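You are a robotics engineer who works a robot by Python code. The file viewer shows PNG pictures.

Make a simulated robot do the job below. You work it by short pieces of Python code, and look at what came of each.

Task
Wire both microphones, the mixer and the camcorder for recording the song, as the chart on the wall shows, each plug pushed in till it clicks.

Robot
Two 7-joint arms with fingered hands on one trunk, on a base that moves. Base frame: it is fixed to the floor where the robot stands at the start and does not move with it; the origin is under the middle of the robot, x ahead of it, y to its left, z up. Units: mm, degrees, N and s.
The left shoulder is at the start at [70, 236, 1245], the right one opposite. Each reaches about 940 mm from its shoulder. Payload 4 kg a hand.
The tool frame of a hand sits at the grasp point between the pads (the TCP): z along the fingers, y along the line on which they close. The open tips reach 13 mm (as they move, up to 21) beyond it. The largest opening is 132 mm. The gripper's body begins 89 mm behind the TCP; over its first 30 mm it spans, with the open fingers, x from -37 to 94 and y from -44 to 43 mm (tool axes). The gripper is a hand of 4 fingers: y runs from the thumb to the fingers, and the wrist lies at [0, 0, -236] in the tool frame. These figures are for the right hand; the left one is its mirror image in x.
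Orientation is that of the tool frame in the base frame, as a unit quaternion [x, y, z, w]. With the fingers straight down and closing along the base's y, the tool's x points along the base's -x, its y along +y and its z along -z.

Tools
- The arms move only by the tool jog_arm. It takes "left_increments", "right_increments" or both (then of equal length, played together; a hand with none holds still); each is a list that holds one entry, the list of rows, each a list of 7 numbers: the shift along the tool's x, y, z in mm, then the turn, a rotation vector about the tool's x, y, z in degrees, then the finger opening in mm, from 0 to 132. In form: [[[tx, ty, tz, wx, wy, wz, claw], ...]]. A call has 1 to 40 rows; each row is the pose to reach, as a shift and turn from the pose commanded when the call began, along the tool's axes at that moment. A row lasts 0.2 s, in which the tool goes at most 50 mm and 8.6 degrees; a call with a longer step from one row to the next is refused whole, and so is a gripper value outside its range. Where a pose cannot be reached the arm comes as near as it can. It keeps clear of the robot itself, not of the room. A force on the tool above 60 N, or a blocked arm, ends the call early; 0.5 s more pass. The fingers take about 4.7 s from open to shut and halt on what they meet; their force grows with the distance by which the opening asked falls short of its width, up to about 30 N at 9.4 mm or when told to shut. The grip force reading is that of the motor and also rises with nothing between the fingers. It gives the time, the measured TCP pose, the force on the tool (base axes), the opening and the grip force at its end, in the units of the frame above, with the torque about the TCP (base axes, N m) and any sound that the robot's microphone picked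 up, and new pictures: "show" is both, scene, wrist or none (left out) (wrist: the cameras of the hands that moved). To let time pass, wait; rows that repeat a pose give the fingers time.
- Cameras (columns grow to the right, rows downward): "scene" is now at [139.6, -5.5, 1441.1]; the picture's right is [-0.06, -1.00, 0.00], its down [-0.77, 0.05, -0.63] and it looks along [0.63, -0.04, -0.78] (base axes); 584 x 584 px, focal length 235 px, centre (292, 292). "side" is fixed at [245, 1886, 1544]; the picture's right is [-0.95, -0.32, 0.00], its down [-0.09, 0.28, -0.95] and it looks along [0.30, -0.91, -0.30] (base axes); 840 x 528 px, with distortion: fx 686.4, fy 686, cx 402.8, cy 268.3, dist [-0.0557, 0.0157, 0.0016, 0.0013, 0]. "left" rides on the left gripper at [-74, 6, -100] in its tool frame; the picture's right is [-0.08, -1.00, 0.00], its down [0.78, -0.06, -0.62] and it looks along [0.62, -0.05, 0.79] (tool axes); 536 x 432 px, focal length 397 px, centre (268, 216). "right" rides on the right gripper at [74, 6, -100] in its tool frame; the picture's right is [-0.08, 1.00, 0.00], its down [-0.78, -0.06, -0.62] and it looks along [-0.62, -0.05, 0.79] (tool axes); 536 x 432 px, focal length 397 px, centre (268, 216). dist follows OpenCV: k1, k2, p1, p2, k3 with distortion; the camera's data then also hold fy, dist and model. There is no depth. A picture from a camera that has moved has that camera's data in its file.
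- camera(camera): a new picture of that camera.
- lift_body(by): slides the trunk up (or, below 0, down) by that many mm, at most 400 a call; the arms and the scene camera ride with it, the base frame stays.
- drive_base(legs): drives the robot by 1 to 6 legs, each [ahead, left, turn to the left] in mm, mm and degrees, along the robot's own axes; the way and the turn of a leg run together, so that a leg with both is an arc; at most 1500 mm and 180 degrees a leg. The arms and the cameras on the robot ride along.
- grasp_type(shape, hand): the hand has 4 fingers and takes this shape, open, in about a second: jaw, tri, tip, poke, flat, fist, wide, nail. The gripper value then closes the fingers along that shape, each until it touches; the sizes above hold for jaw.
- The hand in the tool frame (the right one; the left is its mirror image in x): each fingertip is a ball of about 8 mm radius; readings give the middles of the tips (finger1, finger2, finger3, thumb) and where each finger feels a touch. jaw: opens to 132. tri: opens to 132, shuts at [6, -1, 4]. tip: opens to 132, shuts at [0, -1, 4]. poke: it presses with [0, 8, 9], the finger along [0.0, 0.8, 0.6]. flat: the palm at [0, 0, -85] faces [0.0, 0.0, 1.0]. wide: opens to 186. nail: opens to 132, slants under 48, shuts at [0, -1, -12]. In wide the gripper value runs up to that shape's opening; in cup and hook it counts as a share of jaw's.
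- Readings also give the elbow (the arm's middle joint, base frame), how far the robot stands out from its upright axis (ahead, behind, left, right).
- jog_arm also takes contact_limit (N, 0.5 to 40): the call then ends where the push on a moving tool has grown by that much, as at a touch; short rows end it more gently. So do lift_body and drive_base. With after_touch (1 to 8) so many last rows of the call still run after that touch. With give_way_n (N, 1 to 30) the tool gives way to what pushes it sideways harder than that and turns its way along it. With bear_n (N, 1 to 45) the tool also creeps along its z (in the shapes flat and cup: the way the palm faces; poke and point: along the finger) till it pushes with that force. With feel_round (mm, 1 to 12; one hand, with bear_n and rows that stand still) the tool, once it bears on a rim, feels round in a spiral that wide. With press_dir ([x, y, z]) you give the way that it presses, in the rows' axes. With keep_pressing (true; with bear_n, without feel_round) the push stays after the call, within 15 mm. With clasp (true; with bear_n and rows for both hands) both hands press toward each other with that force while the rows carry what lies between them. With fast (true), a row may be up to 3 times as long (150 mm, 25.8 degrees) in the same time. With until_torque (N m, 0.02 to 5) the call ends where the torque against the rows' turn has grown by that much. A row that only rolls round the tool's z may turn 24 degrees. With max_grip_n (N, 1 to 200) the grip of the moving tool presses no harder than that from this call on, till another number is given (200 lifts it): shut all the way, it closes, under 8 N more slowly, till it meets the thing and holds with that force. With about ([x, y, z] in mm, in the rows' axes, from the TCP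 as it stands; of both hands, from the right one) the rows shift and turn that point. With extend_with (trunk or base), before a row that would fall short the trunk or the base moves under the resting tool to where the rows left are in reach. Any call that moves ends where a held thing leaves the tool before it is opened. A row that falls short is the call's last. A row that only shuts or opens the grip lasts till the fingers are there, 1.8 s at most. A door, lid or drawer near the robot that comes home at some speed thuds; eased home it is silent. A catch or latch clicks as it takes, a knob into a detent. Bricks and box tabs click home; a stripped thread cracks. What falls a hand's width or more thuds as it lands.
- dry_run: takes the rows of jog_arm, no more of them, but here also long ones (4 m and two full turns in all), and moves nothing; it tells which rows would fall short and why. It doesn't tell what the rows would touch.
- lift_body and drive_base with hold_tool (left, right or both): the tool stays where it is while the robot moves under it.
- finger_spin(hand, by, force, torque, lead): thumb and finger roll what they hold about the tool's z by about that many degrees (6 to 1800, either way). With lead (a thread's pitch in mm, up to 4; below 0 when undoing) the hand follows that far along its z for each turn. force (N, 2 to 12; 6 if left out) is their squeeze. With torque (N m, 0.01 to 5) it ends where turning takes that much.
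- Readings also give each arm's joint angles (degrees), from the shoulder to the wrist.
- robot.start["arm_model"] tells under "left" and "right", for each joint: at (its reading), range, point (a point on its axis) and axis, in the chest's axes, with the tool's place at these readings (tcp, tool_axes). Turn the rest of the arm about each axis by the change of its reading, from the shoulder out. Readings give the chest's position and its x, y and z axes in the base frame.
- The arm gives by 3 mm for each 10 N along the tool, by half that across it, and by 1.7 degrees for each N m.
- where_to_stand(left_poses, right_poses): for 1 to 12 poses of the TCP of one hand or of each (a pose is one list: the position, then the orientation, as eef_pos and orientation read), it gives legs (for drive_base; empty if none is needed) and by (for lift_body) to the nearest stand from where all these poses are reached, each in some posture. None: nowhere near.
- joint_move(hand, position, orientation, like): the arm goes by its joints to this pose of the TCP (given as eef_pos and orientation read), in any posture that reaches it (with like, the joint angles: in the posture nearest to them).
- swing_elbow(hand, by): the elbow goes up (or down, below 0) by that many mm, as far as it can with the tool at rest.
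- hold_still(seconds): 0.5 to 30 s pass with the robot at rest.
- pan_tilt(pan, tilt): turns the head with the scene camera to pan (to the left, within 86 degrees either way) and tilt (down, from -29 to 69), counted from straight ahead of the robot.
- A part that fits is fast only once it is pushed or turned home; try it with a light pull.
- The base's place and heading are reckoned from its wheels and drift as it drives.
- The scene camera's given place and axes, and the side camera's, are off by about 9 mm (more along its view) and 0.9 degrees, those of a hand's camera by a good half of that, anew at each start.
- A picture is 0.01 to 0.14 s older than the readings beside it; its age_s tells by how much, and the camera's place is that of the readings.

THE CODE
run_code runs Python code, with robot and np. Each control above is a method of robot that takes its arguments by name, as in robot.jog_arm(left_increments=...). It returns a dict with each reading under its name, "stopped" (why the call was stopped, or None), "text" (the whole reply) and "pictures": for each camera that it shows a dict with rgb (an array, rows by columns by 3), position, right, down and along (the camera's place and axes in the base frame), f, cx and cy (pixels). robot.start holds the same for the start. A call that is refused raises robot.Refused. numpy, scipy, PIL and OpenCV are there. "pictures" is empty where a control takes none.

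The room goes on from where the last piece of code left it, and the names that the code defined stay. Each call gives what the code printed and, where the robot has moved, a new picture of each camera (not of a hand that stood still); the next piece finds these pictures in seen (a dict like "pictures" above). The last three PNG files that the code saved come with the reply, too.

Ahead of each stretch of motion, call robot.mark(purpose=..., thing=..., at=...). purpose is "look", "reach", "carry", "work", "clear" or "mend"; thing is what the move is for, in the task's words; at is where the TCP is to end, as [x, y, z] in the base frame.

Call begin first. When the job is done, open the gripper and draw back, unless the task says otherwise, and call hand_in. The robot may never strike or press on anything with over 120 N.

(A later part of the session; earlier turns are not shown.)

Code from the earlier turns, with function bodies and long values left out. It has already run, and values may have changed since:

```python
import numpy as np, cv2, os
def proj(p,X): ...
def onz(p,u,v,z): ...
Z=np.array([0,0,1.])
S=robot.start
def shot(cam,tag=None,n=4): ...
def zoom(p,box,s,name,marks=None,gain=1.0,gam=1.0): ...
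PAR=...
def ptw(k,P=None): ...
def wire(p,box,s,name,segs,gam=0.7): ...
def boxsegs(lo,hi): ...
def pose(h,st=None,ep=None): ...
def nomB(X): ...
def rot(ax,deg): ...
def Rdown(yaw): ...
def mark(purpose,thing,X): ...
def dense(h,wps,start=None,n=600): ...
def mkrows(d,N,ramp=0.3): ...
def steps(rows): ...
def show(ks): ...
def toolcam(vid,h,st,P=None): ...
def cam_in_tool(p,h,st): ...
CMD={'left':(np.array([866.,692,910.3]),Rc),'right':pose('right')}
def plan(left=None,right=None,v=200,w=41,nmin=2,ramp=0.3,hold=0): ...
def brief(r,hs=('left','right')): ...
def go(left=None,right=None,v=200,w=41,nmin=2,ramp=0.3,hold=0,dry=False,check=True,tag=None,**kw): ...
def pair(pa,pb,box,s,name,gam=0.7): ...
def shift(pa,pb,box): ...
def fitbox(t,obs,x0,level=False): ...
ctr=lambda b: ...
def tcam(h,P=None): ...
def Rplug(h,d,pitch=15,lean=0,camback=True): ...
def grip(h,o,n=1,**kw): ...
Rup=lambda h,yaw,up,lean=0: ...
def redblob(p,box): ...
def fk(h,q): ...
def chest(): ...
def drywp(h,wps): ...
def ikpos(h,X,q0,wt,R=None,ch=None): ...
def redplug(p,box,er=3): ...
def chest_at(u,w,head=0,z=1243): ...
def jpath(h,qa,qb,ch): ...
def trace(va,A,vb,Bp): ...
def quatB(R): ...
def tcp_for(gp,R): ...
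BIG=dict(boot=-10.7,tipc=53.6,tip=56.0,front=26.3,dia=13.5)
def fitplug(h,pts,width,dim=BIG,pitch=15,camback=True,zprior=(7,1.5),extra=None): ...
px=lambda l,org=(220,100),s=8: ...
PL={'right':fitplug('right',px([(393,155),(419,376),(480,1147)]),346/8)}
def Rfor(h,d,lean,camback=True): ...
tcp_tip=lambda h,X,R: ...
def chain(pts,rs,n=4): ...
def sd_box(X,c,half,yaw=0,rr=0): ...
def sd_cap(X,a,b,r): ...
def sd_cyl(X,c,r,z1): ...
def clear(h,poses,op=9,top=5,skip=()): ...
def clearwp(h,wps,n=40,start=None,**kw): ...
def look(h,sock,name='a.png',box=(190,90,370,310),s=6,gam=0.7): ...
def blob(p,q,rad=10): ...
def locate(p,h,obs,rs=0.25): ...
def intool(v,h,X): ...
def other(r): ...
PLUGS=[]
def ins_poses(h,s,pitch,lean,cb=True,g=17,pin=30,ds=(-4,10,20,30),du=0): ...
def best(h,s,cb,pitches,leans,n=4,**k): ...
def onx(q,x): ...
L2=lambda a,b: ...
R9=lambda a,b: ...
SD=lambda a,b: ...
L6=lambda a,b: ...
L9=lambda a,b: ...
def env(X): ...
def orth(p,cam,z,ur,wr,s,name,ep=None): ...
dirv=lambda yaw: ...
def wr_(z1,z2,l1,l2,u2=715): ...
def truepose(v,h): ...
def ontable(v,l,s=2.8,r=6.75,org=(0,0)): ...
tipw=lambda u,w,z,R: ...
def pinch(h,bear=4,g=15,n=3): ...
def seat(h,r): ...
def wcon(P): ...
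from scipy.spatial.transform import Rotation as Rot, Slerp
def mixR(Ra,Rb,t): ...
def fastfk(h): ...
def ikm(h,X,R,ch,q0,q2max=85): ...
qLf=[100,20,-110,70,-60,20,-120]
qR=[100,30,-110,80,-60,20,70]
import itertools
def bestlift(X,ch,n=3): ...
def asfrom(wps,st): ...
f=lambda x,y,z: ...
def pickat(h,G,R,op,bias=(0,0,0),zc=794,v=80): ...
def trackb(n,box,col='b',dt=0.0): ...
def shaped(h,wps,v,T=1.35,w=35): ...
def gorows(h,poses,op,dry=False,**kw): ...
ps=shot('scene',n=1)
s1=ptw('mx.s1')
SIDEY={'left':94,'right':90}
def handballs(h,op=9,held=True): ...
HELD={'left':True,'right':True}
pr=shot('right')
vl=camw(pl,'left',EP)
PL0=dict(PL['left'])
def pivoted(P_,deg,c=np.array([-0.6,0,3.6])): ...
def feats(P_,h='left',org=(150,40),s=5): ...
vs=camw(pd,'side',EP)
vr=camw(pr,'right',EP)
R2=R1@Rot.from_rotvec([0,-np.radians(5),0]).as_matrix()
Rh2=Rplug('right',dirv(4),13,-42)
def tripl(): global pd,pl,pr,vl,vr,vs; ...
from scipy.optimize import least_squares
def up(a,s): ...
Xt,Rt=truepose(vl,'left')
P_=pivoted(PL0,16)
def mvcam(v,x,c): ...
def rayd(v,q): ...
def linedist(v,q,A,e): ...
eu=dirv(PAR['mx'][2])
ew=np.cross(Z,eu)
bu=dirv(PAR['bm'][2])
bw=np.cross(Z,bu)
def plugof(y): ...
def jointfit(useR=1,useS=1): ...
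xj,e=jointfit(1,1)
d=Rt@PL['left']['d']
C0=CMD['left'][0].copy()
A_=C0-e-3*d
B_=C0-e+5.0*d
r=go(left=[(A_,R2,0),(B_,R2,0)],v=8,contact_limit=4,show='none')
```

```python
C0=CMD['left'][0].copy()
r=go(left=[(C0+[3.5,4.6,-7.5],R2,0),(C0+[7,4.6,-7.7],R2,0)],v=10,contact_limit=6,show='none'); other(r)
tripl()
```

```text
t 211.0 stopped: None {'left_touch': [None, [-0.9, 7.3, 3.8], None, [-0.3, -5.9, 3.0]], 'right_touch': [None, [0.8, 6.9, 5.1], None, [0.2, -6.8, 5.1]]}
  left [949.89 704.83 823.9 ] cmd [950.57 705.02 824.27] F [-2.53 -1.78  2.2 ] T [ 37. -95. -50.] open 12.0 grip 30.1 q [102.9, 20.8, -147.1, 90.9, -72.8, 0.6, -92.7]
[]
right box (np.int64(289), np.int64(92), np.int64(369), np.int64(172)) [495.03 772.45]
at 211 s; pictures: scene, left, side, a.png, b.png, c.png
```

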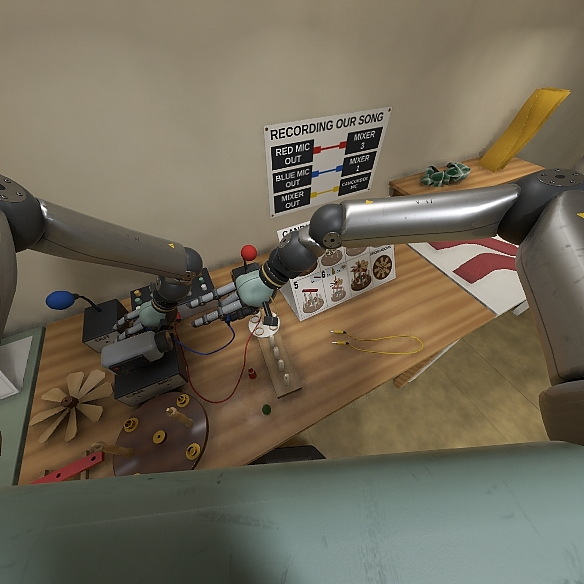

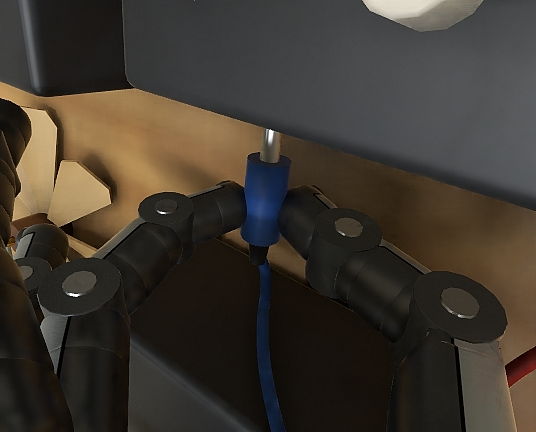

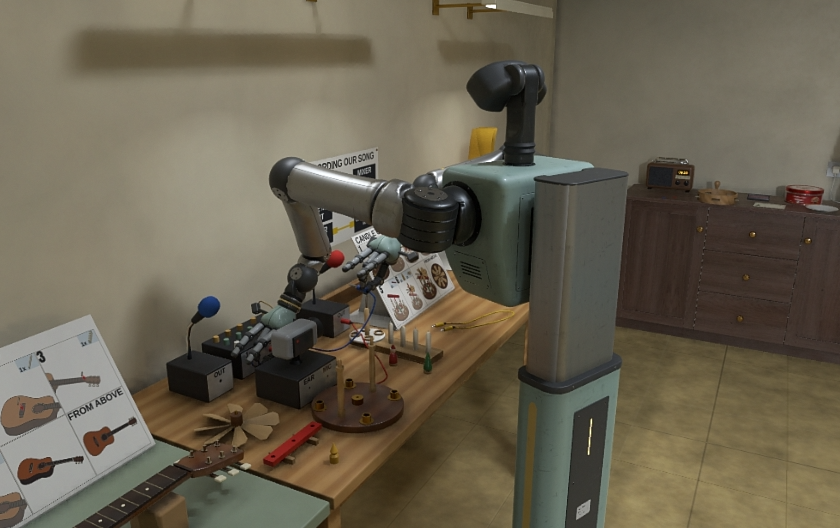

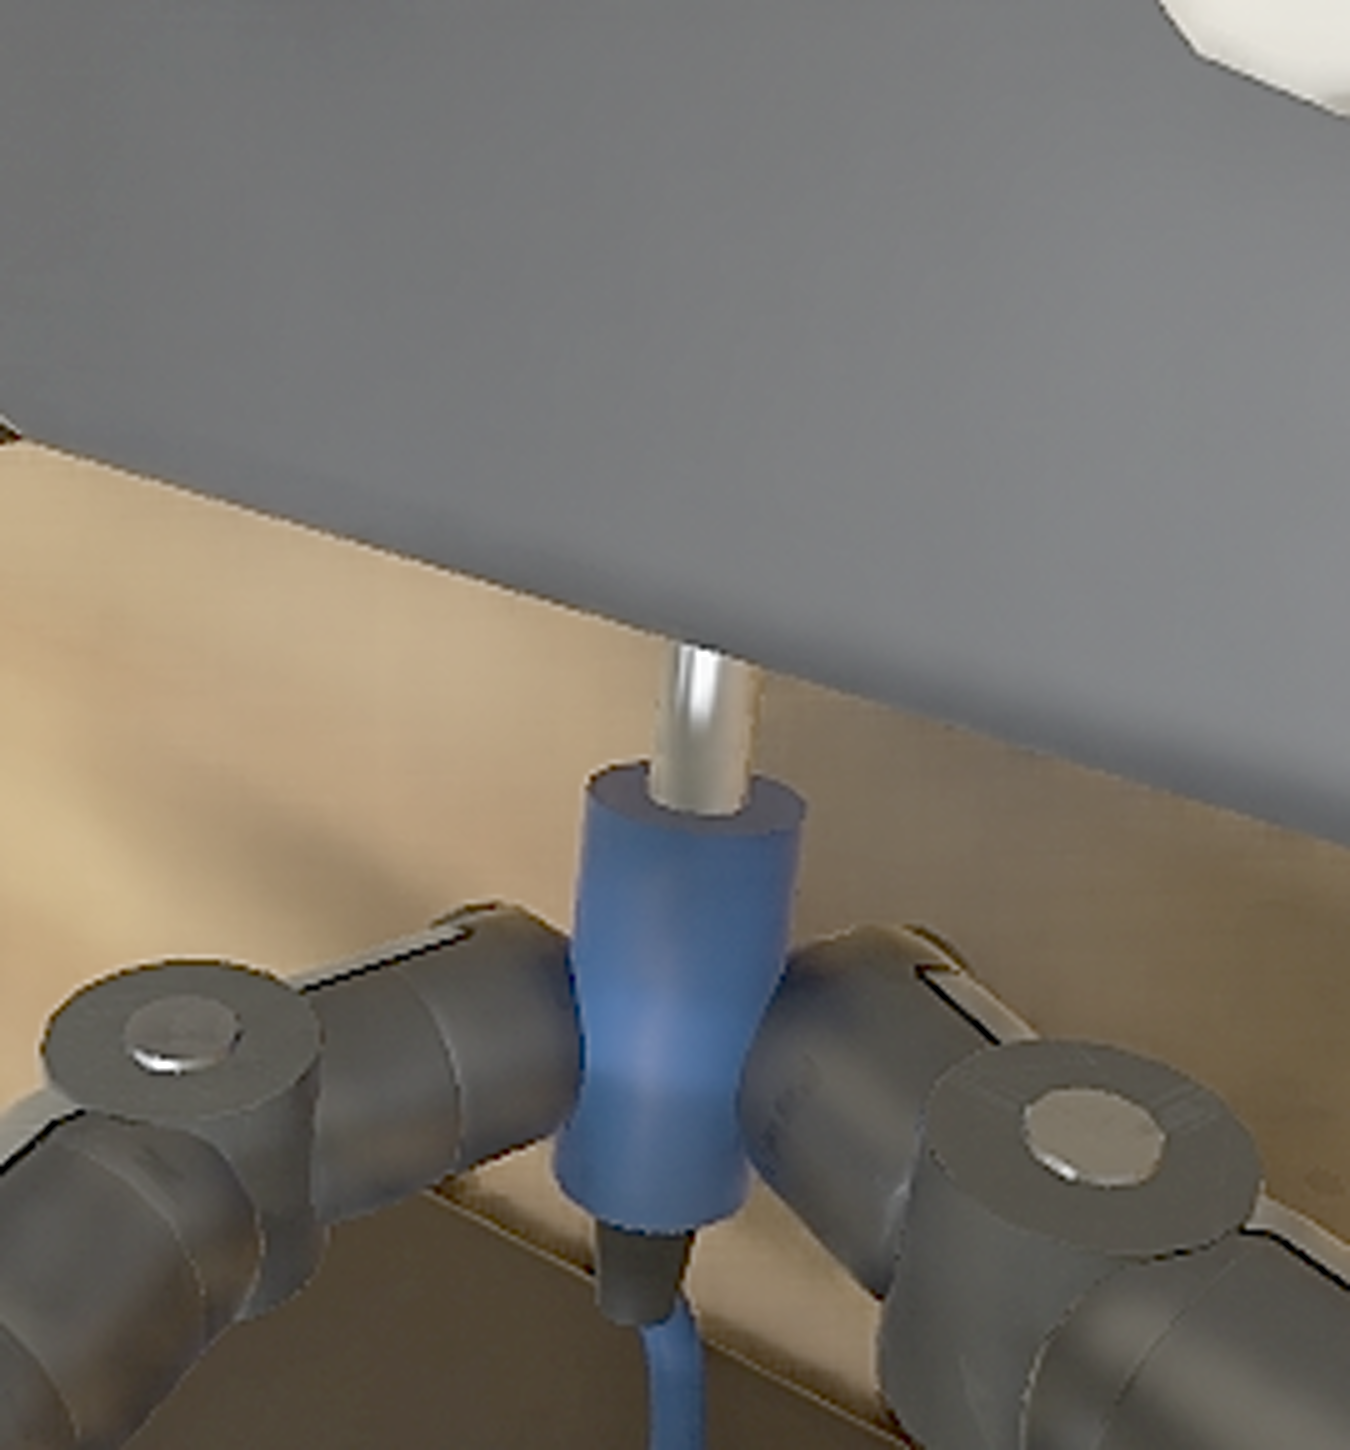

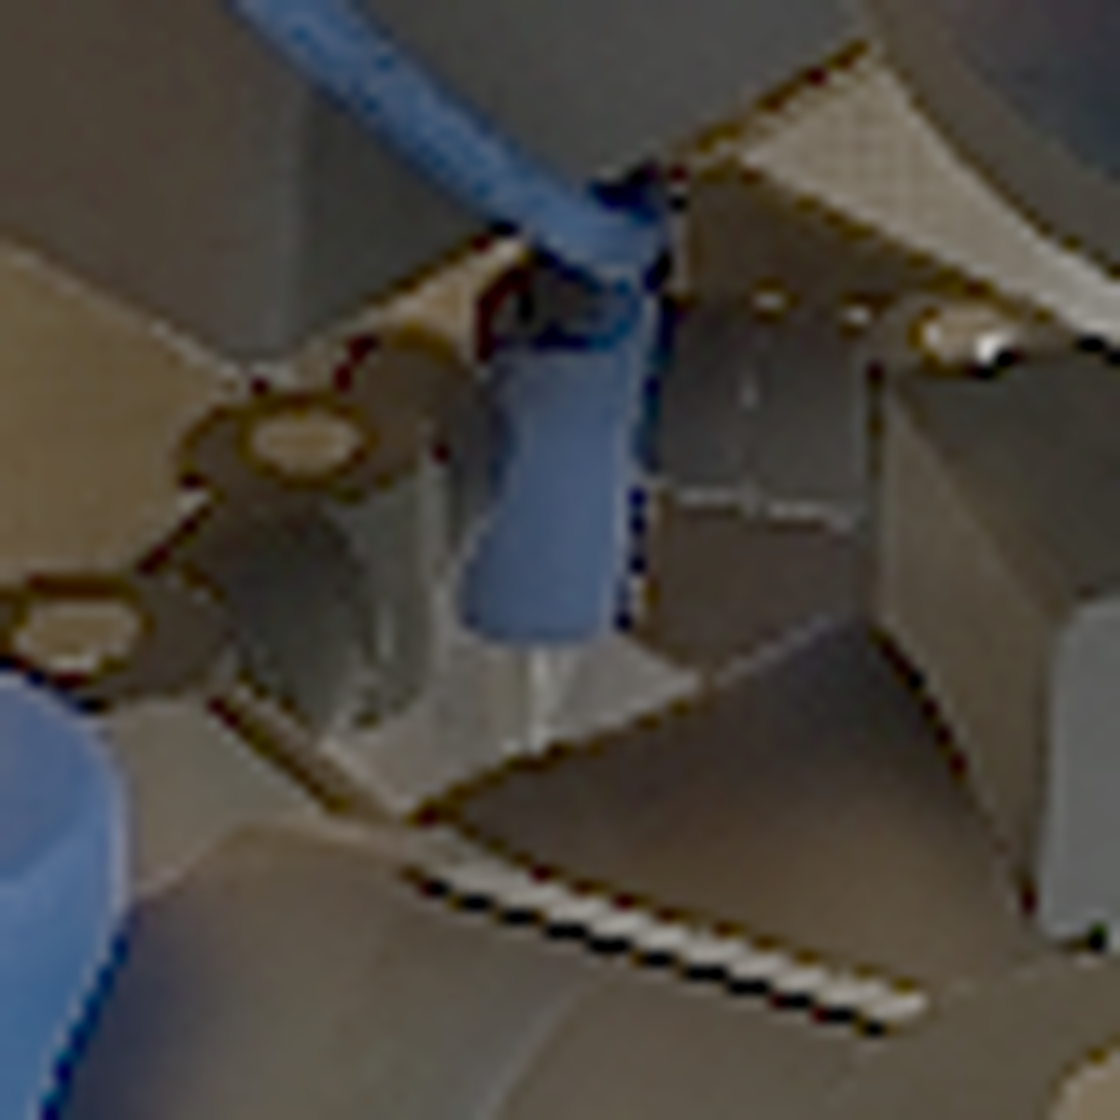

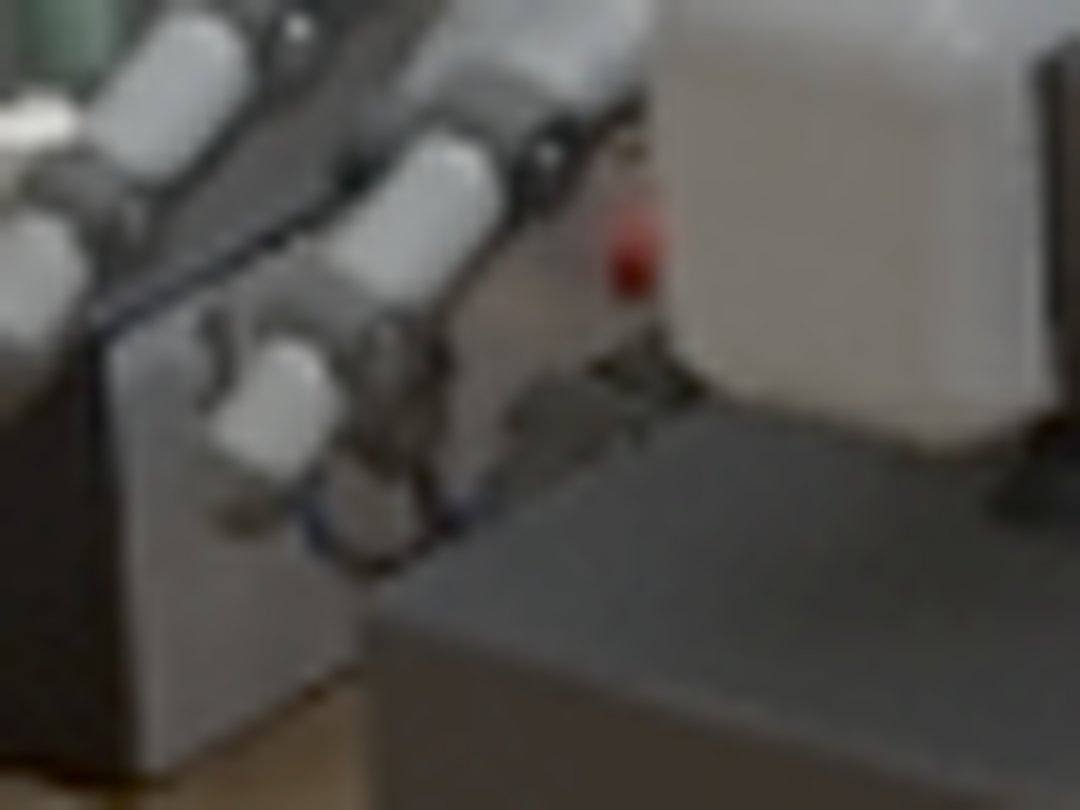

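```python
print(S['left_fingertips'])
C0=CMD['left'][0].copy()
r=go(left=[(C0+[22.5,-0.3,0.4],R2,0)],v=12,ramp=0.4,contact_limit=24,show='none'); other(r)
tripl()
```

```text
[[-23.0, 78.0, 4.1], [-1.1, 11.4, 4.1], [23.7, 77.0, 4.8], [0.2, -12.7, 3.0]]
t 213.9 stopped: None {'left_touch': [None, [-0.1, 8.0, 3.6], None, [0.3, -6.1, 2.9]], 'right_touch': [None, [-0.2, 7.4, 4.6], None, [-0.2, -6.8, 4.6]], 'heard': 'snap'}
  left [969.34 704.87 825.  ] cmd [973.07 704.72 824.67] F [-8.87 -0.99  1.3 ] T [ 14. -79.  30.] open 12.0 grip 30.2 q [102.1, 20.1, -147.6, 85.9, -72.2, 2.2, -96.6]
['heard: snap']
right box (np.int64(290), np.int64(91), np.int64(370), np.int64(171)) [486.38 770.93]
at 214 s; pictures: scene, left, side, a.png, b.png, c.png
```

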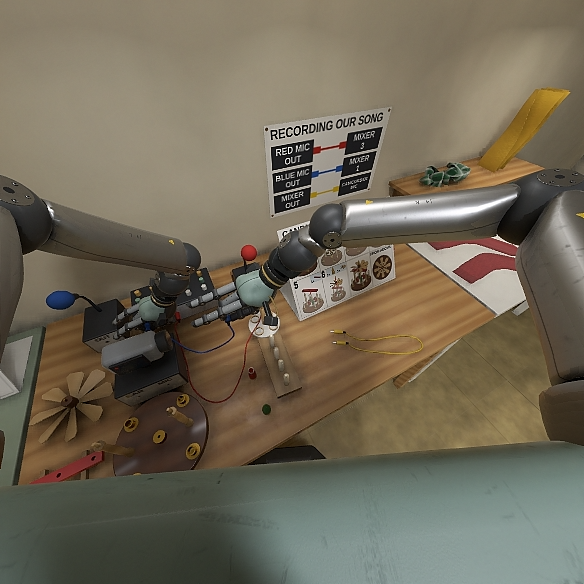

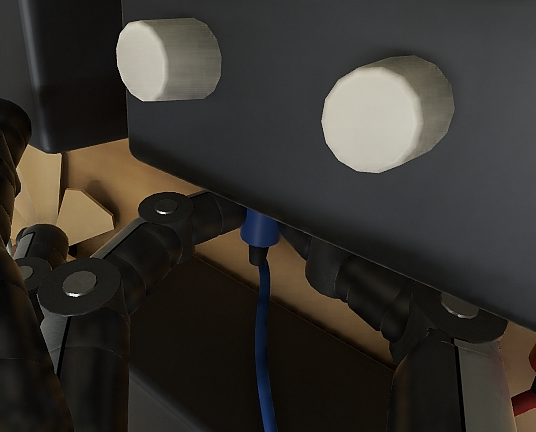

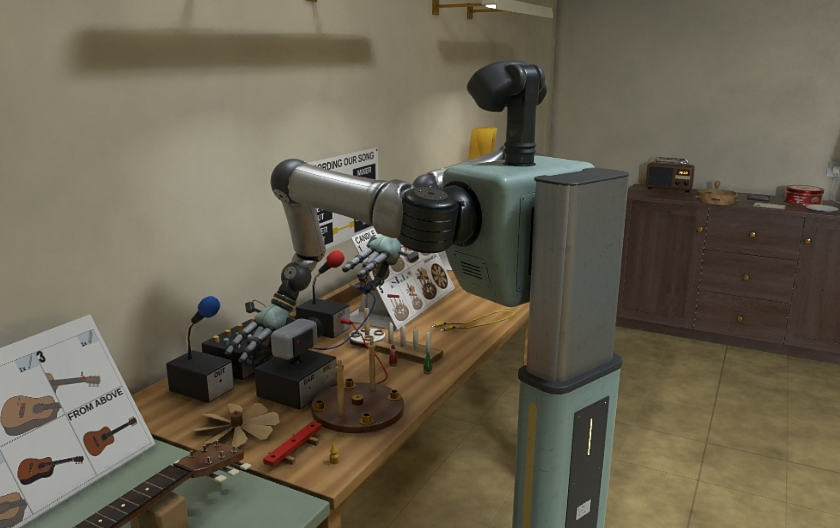

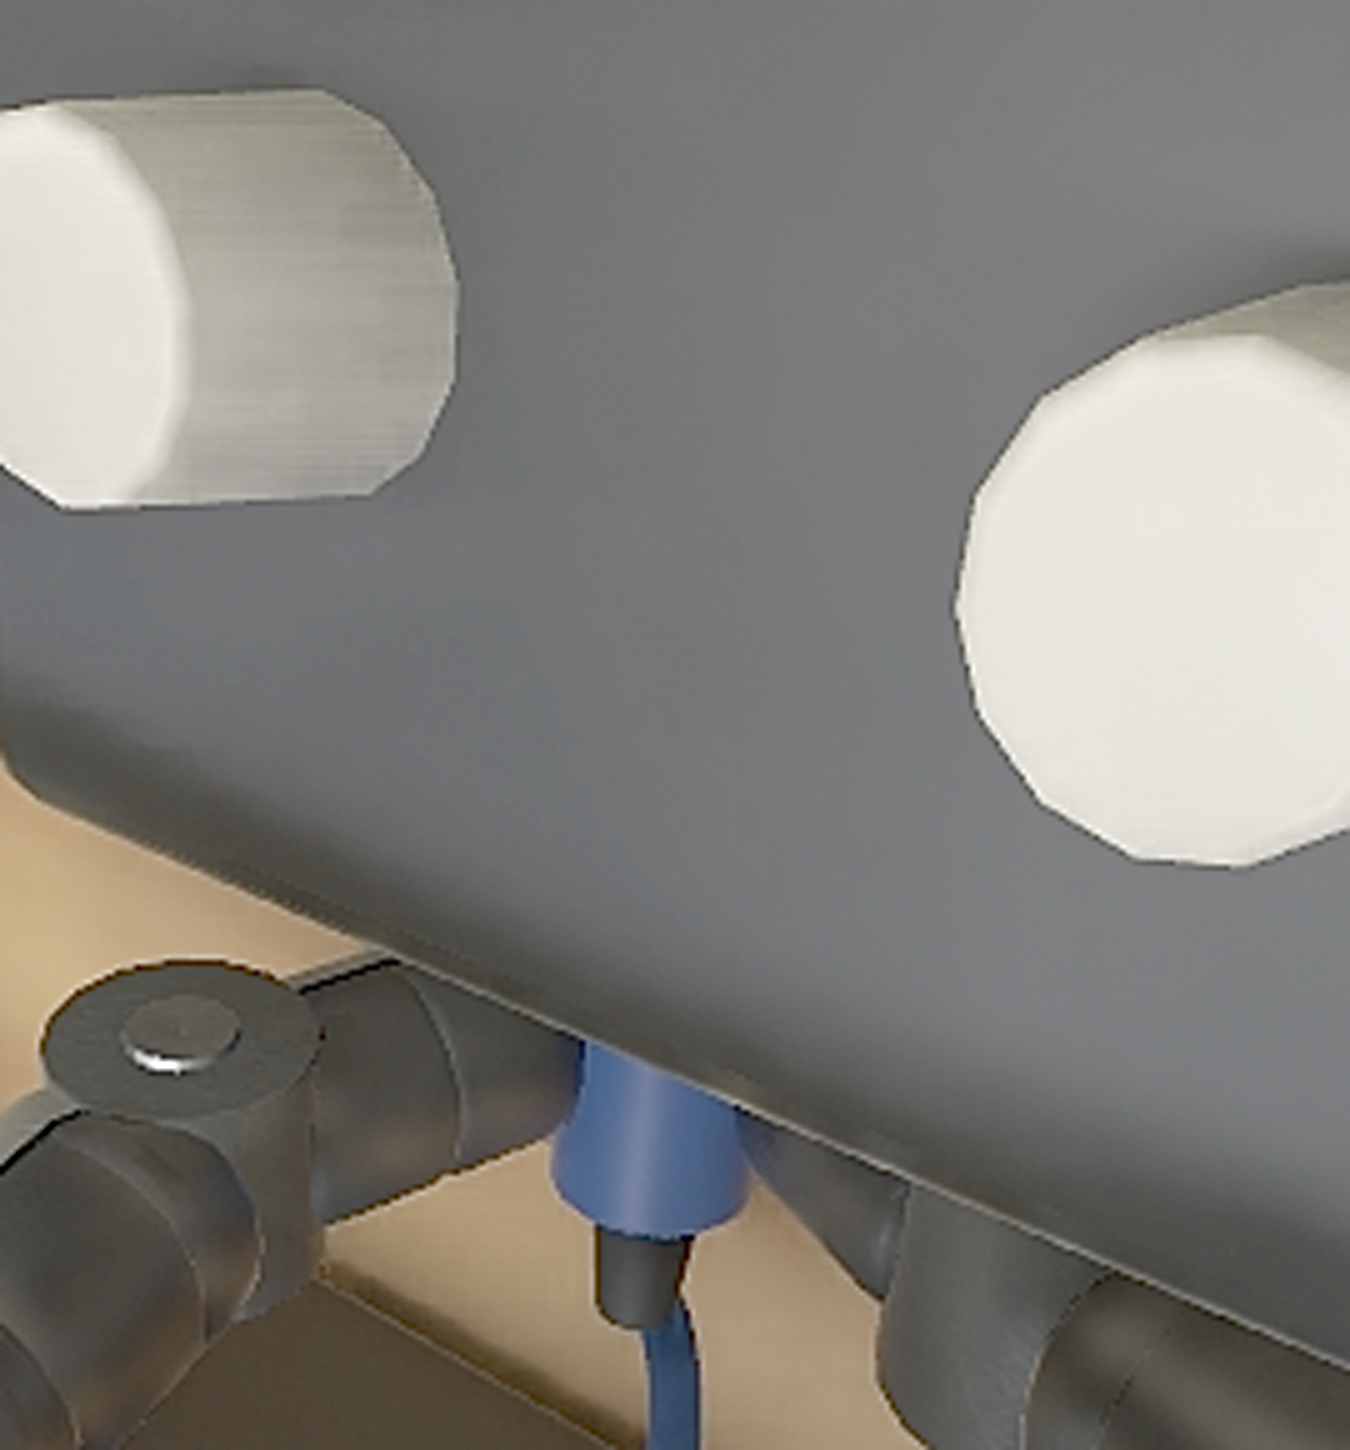

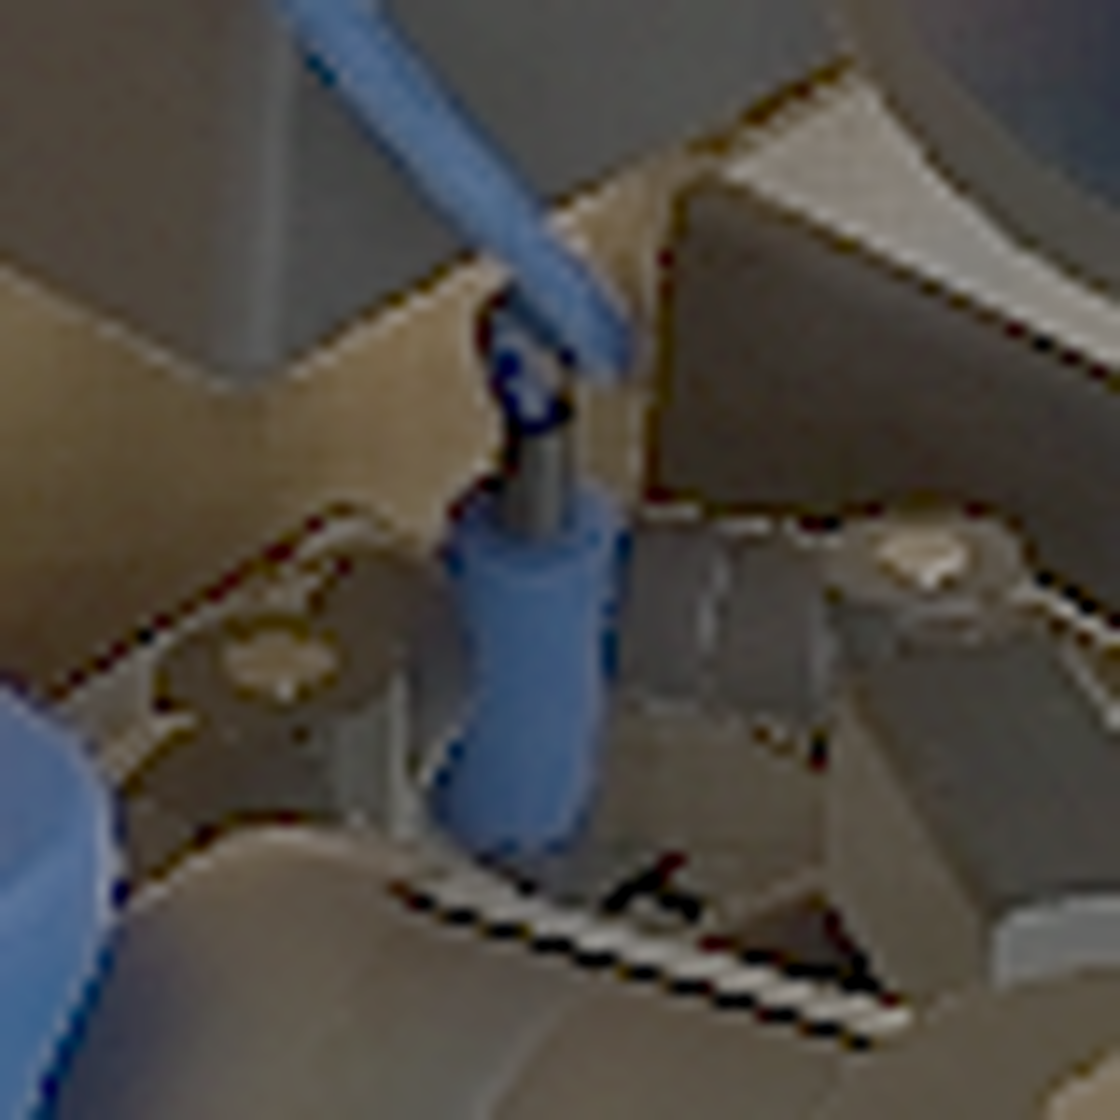

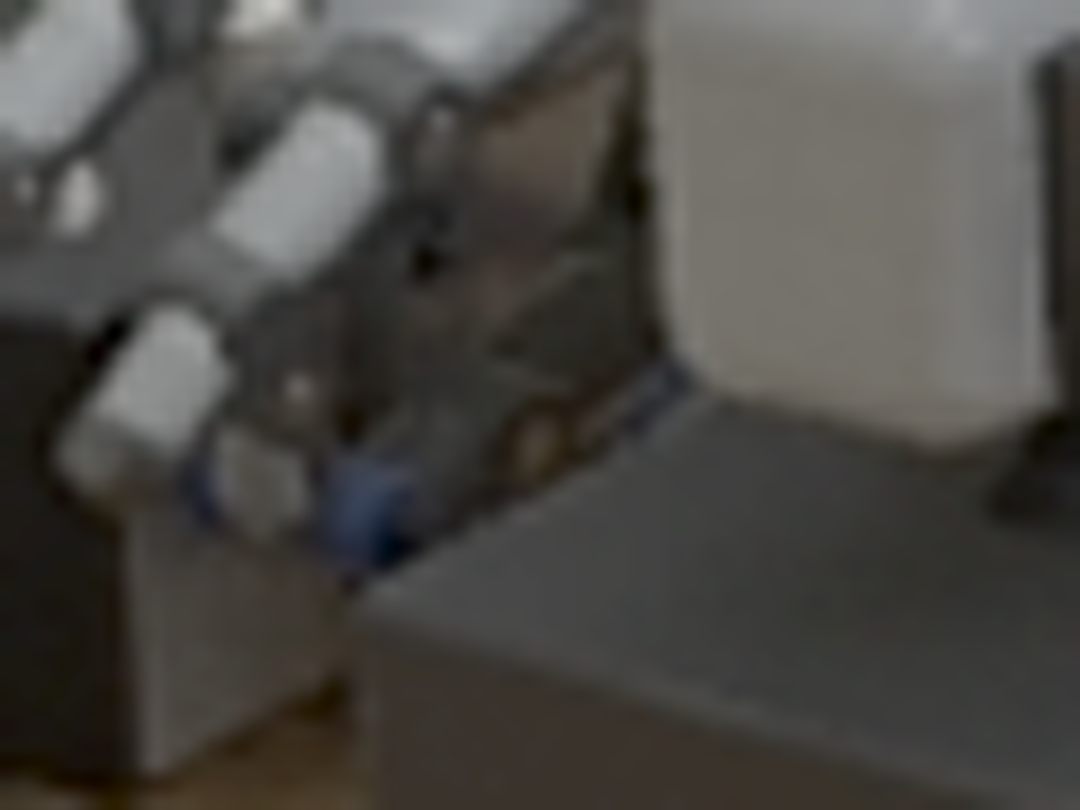

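```python
X=CMD['left'][0]+[-10,0.3,0.5]
mark('work','blue plug in mixer 1 (light pull)',X)
r=go(left=[(X,R2,0)],v=20,hold=1,show='none'); other(r)
pl=shot('left'); zoom(pl,(130,0,400,290),3,'a.png',gam=0.5)
sbm=ptw('bm.s'); dB=dirv(PAR['bm'][2]); print(sbm,ptw('blueball'),S['right_fingertips'])
SIDEY['right']=80; PLUGS.append('mx.s1')
HELD['right']=False
for le in(-22,-18,-14,-10):
    RB=Rfor('right',dB,le)
    print(le,clear('right',[(tcp_tip('right',sbm+[d,0,0],RB),RB) for d in(-5,10,20,30)],op=12,top=5))
HELD['right']=True
RB=Rfor('right',dB,-16)
for st in[(370,590,8),(370,590,14),(380,620,8),(340,560,18),(360,650,5),(380,680,0)]:
    ch=chest_at(*st); print(st,[int(ikm('right',X,R,ch,qR)[0]) for X,R in((tcp_tip('right',sbm+[35,0,0],RB),RB),(np.array([900,818,1000.]),RB),CMD['right'],(np.array([880,560,1030.]),Rfor('right',dB,-28)))])
```

```text
t 215.0 stopped: None {'left_touch': [None, [0.0, 7.1, 4.5], None, [0.1, -5.7, 3.3]], 'right_touch': [None, [0.6, 6.5, 5.3], None, [-0.5, -6.8, 5.1]]}
  left [969.52 705.   824.5 ] cmd [963.07 705.02 825.17] F [ 9.5   0.29 -0.1 ] T [ -18. -125.  -40.] open 12.0 grip 29.7 q [102.6, 20.6, -147.4, 87.7, -72.4, 1.0, -95.3]
[]
[974.82 818.61 819.92] [ 989.3   818.65 1002.47] [[22.5, 85.9, 0.0], [0.6, 12.0, 3.6], [-22.8, 86.3, 0.1], [0.3, -12.8, 2.8]]
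-22 [(-7.3, 'cambody', 'cam', 0), (3.4, 'bm', 'thumb', 3), (13.3, 'cc', 'thumb', 0), (17.6, 'bmball', 'wrist', 3), (24.6, 'mx', 'thumb', 3)]
-18 [(0.1, 'cambody', 'cam', 0), (3.4, 'bm', 'thumb', 3), (7.6, 'bmball', 'wrist', 3), (13.3, 'cc', 'thumb', 0), (25.9, 'table', 'thumb', 0)]
-14 [(-1.8, 'bmball', 'wrist', 3), (3.3, 'bm', 'thumb', 3), (7.7, 'cambody', 'cam', 0), (13.4, 'cc', 'thumb', 0), (26.9, 'table', 'thumb', 0)]
-10 [(-11.1, 'bmball', 'wrist', 3), (2.9, 'bm', 'thumb', 3), (13.4, 'cc', 'thumb', 0), (15.4, 'cambody', 'cam', 0), (23.5, 'fan', 'side+1', 0)]
(370, 590, 8) [10, 19, 2, 28]
(370, 590, 14) [22, 27, -91, 23]
(380, 620, 8) [19, 24, 2, 25]
(340, 560, 18) [18, 26, 0, 27]
(360, 650, 5) [16, 24, 6, 30]
(380, 680, 0) [16, 23, 9, 30]
at 215 s; pictures: scene, side, a.png
```

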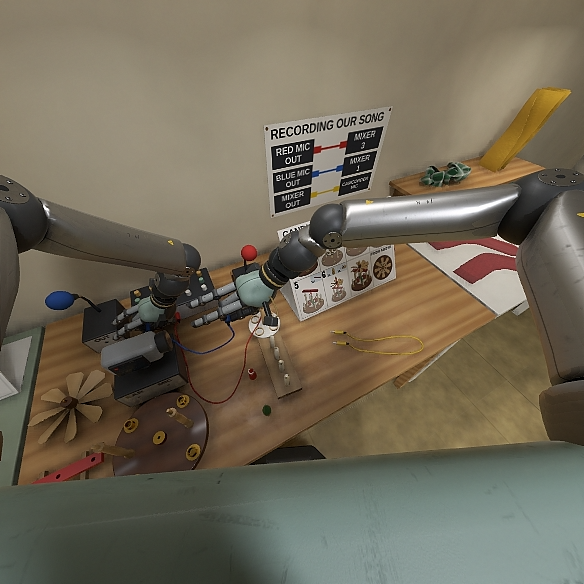

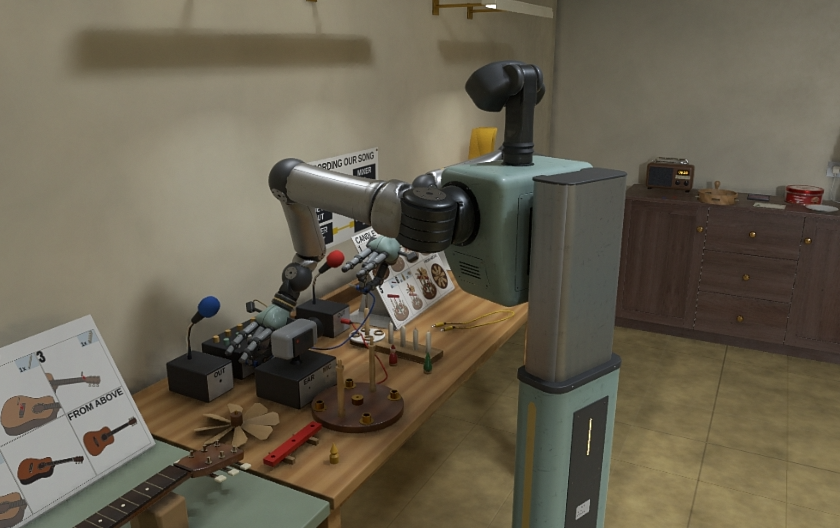

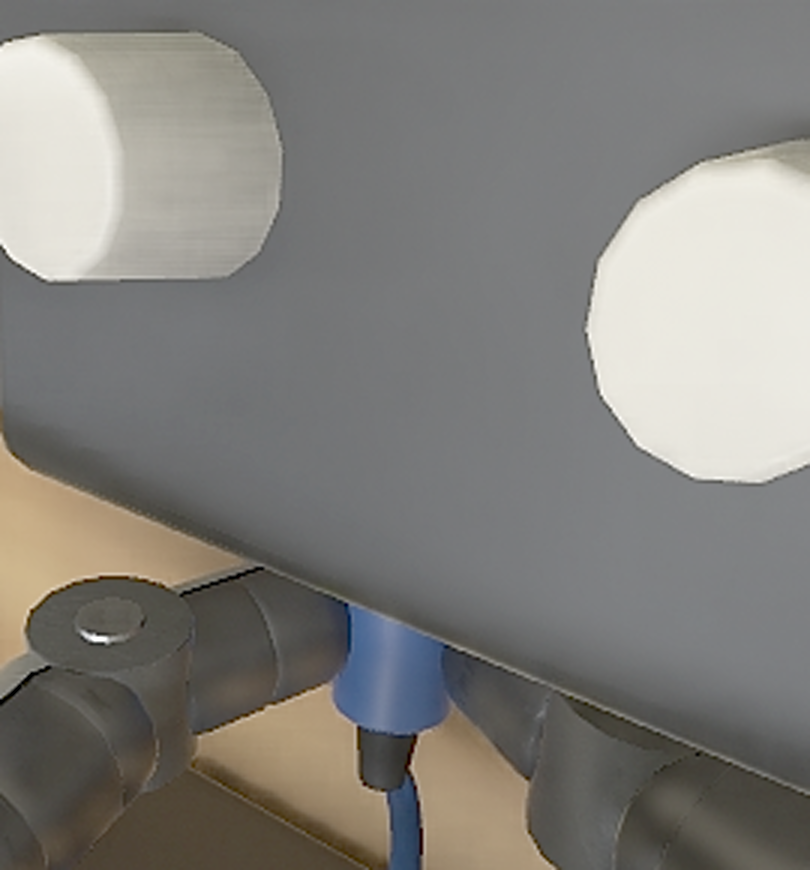

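```python
X0=np.array([967.5,705,824.5]); offL=np.array([0,-1,2.5])
RLp=Rplug('left',dirv(25),0,0,False)
wl=[(X0+[-4,-8,16],R2,19),(X0+[-22,-12,75],R2,19),(np.array([915,715,995.]),mixR(R2,RLp,0.45),19),(np.array([860,790,1055.]),RLp,19)]
print(clearwp('left',[(a-offL,b,o) for a,b,o in wl],start=(X0-offL,R2),op=19,n=80,top=7))
Rr1=Rfor('right',dB,-28)
wr=[(np.array([800,490,1010.]),mixR(Rh2,Rr1,0.3),0),(np.array([885,550,1070.]),Rr1,0)]
go(left=wl,right=wr,v=130,dry=True)
st=(365,600,12); print([int(ikm('right',X,R,chest_at(*st),qR)[0]) for X,R in((tcp_tip('right',sbm+[35,0,0],RB),RB),(np.array([950,750,1130.]),RB),wr[-1][:2])],ikm('right',*wr[-1][:2],chest(),qR)[0],ikm('left',*wl[-1][:2],chest(),qLf))
```

```text
[(0.1, 'plug mx.s1', 'finger', 0), (5.7, 'plug mx.s3', 'thumb', 1), (8.3, 'mx', 'thumb', 0), (17.2, 'table', 'thumb', 0), (23.4, 'bmball', 'side+1', 32), (31.7, 'knobs', 'thumb', 0), (32.8, 'lens', 'palm', 12)]
['left hand would fall short: row 13, 14, 15 (row 13: joint 3, 5 at its end (1 is at the shoulder); short by 18.0 mm and 4.0 degrees; another posture of the arm reaches the last pose; with extend_with the robot looks for a place from which the rows are in reach)']
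[20, 28, 26] 15.496681773524319 (np.float64(-5.3644849128355165), array([ 163.18,   70.86, -152.36,  119.02,  -89.36,   20.6 ,  -95.42]))
at 215 s; pictures: scene, side
```

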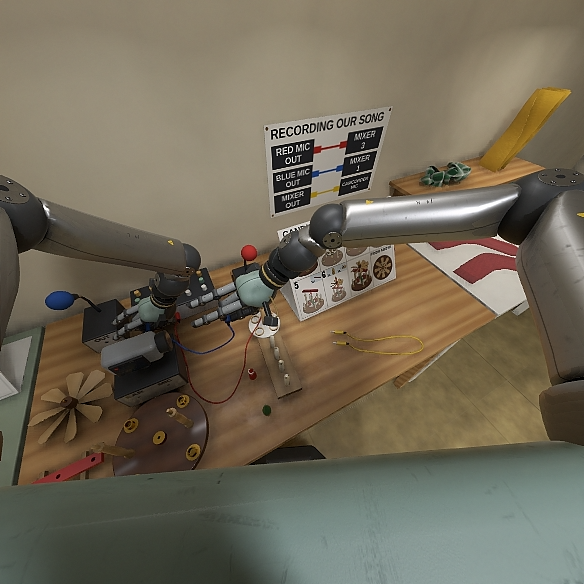

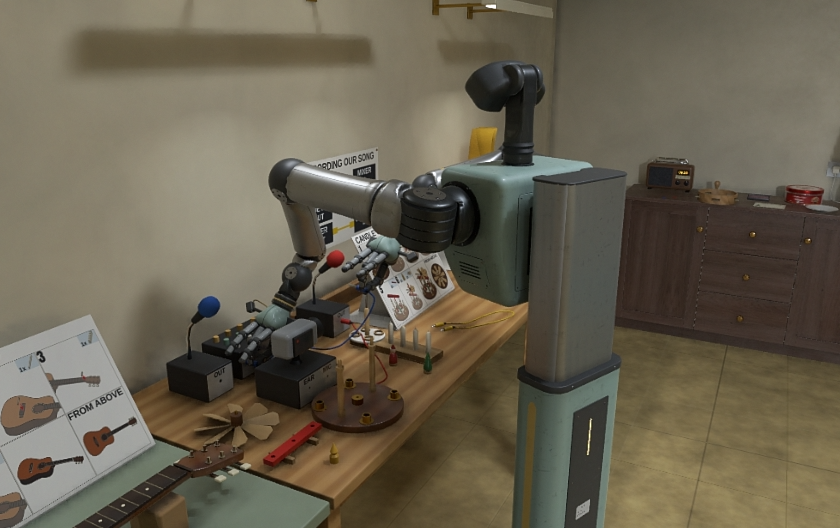

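```python
RLp=Rplug('left',dirv(25),20,12,False)
wl=[(X0+[-4,-8,16],R2,19),(X0+[-22,-12,75],mixR(R2,RLp,0.05),19),(np.array([920,712,995.]),mixR(R2,RLp,0.45),19),(np.array([870,775,1055.]),RLp,19)]
c_=clearwp('left',[(a-offL,b,o) for a,b,o in wl],start=(X0-offL,R2),op=19,n=80,top=7); print(c_)
print(ikm('left',*wl[-1][:2],chest(),qLf))
assert all(x[0]>15 for x in c_ if x[3]>3)
mark('clear','blue plug in mixer 1',wl[-1][0])
r=go(left=[(X0,R2,19)],v=20,nmin=4,show='none'); other(r)
assert r['left_gripper_width']>16
r=go(left=wl,right=wr,v=130,show='none'); other(r)
ps=shot('scene'); zoom(ps,(40,220,300,420),5,'a.png',gam=0.7)
```

```text
[(0.1, 'plug mx.s1', 'finger', 0), (5.7, 'plug mx.s3', 'thumb', 1), (8.3, 'mx', 'thumb', 0), (17.2, 'table', 'thumb', 0), (24.8, 'bmball', 'side+1', 31), (31.7, 'knobs', 'thumb', 0), (32.4, 'lens', 'palm', 12)]
(np.float64(-10.434189776125635), array([ 180.43,   87.53, -157.1 ,  137.77,  -94.43,   -2.4 ,  -82.46]))
t 218.0 stopped: None {'left_touch': [None, [0.0, 8.5, 2.6], None, None], 'right_touch': [None, [-0.2, 7.5, 4.9], None, [0.0, -7.6, 4.8]]}
  left [967.01 706.11 823.8 ] cmd [967.5 705.  824.5] F [-0.93 -0.47  0.5 ] T [31. -5. 20.] open 19.1 grip 0.1 q [102.2, 20.5, -147.3, 86.5, -72.3, 2.1, -96.4]
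[]
Traceback (most recent call last):
  File "code139", line 9, in <module>
    r=go(left=wl,right=wr,v=130,show='none'); other(r)
  File "code13", line 24, in go
    if 'every row is in reach' not in t: raise RuntimeError(t)
                                         ^^^^^^^^^^^^^^^^^^^^^
RuntimeError: left hand would fall short: row 13, 14, 15 (row 13: joint 3, 5 at its end (1 is at the shoulder); short by 11.0 mm and 2.0 degrees; another posture of the arm reaches the last pose; with extend_with the robot looks for a place from which the rows are in reach)
left fingertips at the last pose, as now bent (base frame): [[993.0, 694.0, 1044.0], [989.0, 627.0, 1049.0], [952.0, 678.0, 1029.0], [997.0, 598.0, 1057.0]]
right fingertips at the last pose, as now bent (base frame): [[955.0, 468.0, 1110.0], [971.0, 402.0, 1073.0], [1001.0, 462.0, 1112.0], [969.0, 380.0, 1062.0]]
at 218 s; pictures: scene, left, side
```

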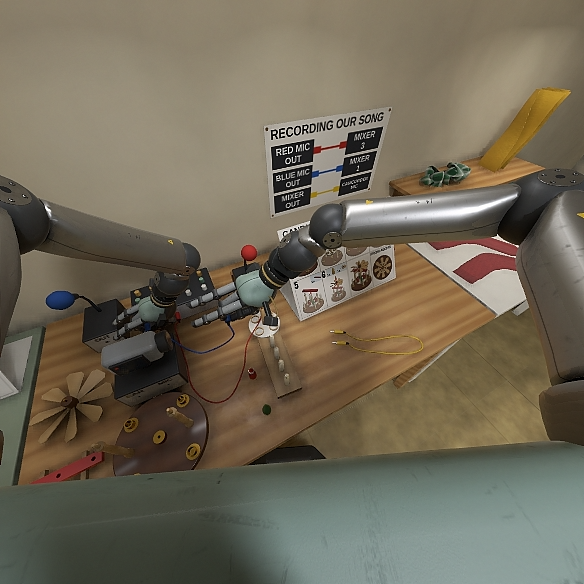

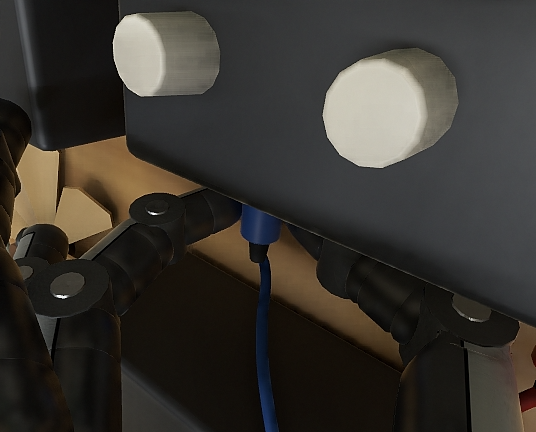

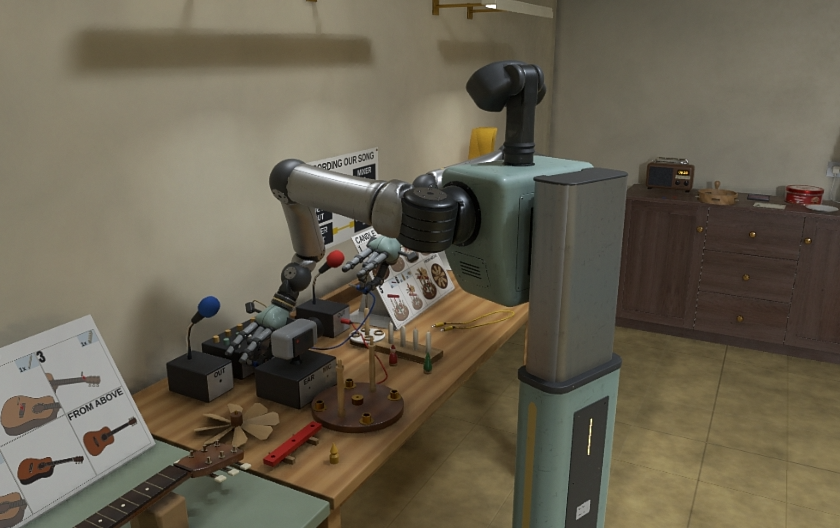

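```python
L=[]
for X in([900,720,1020],[900,740,1040],[920,720,1050],[880,720,1000]):
    for pi,le in itertools.product((0,10,20),(0,12,24)):
        R=Rplug('left',dirv(25),pi,le,False); L.append((int(ikm('left',X,R,chest(),S['left_joint angles'])[0]),X,pi,le,clear('left',[(np.array(X,float),R)],op=19,top=1)))
for l in sorted(L,key=lambda x:-x[0])[:10]: print(l)
print([int(ikm('right',X,Rr1,chest_at(*st),qR)[0]) for X in([870,500,1060],[890,500,1060],[885,520,1070])])
```

```text
(8, [900, 720, 1020], 0, 12, [(67.6, 'cambody', 'finger', 0)])
(8, [920, 720, 1050], 0, 24, [(59.1, 'bmball', 'side+1', 0)])
(8, [880, 720, 1000], 0, 12, [(41.1, 'cambody', 'finger', 0)])
(7, [900, 720, 1020], 10, 12, [(66.8, 'cambody', 'side-1', 0)])
(7, [920, 720, 1050], 0, 12, [(66.9, 'bmball', 'side+1', 0)])
(7, [920, 720, 1050], 10, 12, [(70.9, 'bmball', 'side+1', 0)])
(7, [920, 720, 1050], 10, 24, [(62.9, 'bmball', 'side+1', 0)])
(7, [880, 720, 1000], 0, 0, [(43.9, 'cambody', 'finger', 0)])
(7, [880, 720, 1000], 10, 12, [(41.4, 'cambody', 'finger', 0)])
(6, [900, 720, 1020], 0, 0, [(70.1, 'cambody', 'finger', 0)])
[22, 26, 25]
at 218 s; pictures: none, as the robot has not moved
```

```python
RLp=Rplug('left',dirv(25),4,10,False)
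wl=[(X0+[-4,-7,17],R2,19),(X0+[-22,-12,75],mixR(R2,RLp,0.05),19),(np.array([925,700,965.]),mixR(R2,RLp,0.45),19),(np.array([895,718,1010.]),RLp,19)]
wr=[(np.array([800,480,1005.]),mixR(Rh2,Rr1,0.4),0),(np.array([875,505,1050.]),Rr1,0)]
c_=clearwp('left',[(a-offL,b,o) for a,b,o in wl],start=(X0-offL,R2),op=19,n=80,top=7); print(c_)
assert all(x[0]>15 for x in c_ if x[3]>3)
mark('clear','blue plug in mixer 1',wl[-1][0])
r=go(left=wl,right=wr,v=110,show='none'); other(r); HELD['left']=False
ps=shot('scene'); zoom(ps,(40,220,300,420),5,'a.png',gam=0.7)
pr=shot('right'); zoom(pr,(0,0,536,432),2.4,'b.png',gam=0.55)
```

```text
[(0.1, 'plug mx.s1', 'finger', 0), (6.0, 'plug mx.s3', 'thumb', 1), (8.3, 'mx', 'thumb', 0), (17.2, 'table', 'thumb', 0), (25.0, 'bmball', 'side+1', 34), (31.7, 'knobs', 'thumb', 0), (33.1, 'lens', 'palm', 12)]
t 221.7 stopped: None {'right_touch': [None, [0.4, 6.9, 4.8], None, [-0.7, -6.2, 5.0]]}
  left [ 897.22  717.07 1010.  ] cmd [ 895.  718. 1010.] F [-0.25  0.26  0.6 ] T [-51.   1.   0.] open 19.2 grip 0.1 q [142.0, 72.8, -135.9, 121.1, -77.4, 9.6, -86.7]
  right [ 876.39  505.83 1050.5 ] cmd [ 875.  505. 1050.] F [-1.23 -0.53 -0.6 ] T [ 11.  53. -20.] open 10.9 grip 15.1 q [110.1, 0.0, -105.6, 74.9, -51.2, 37.3, 63.6]
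[]
at 222 s; pictures: scene, right, left, side, a.png, b.png
```

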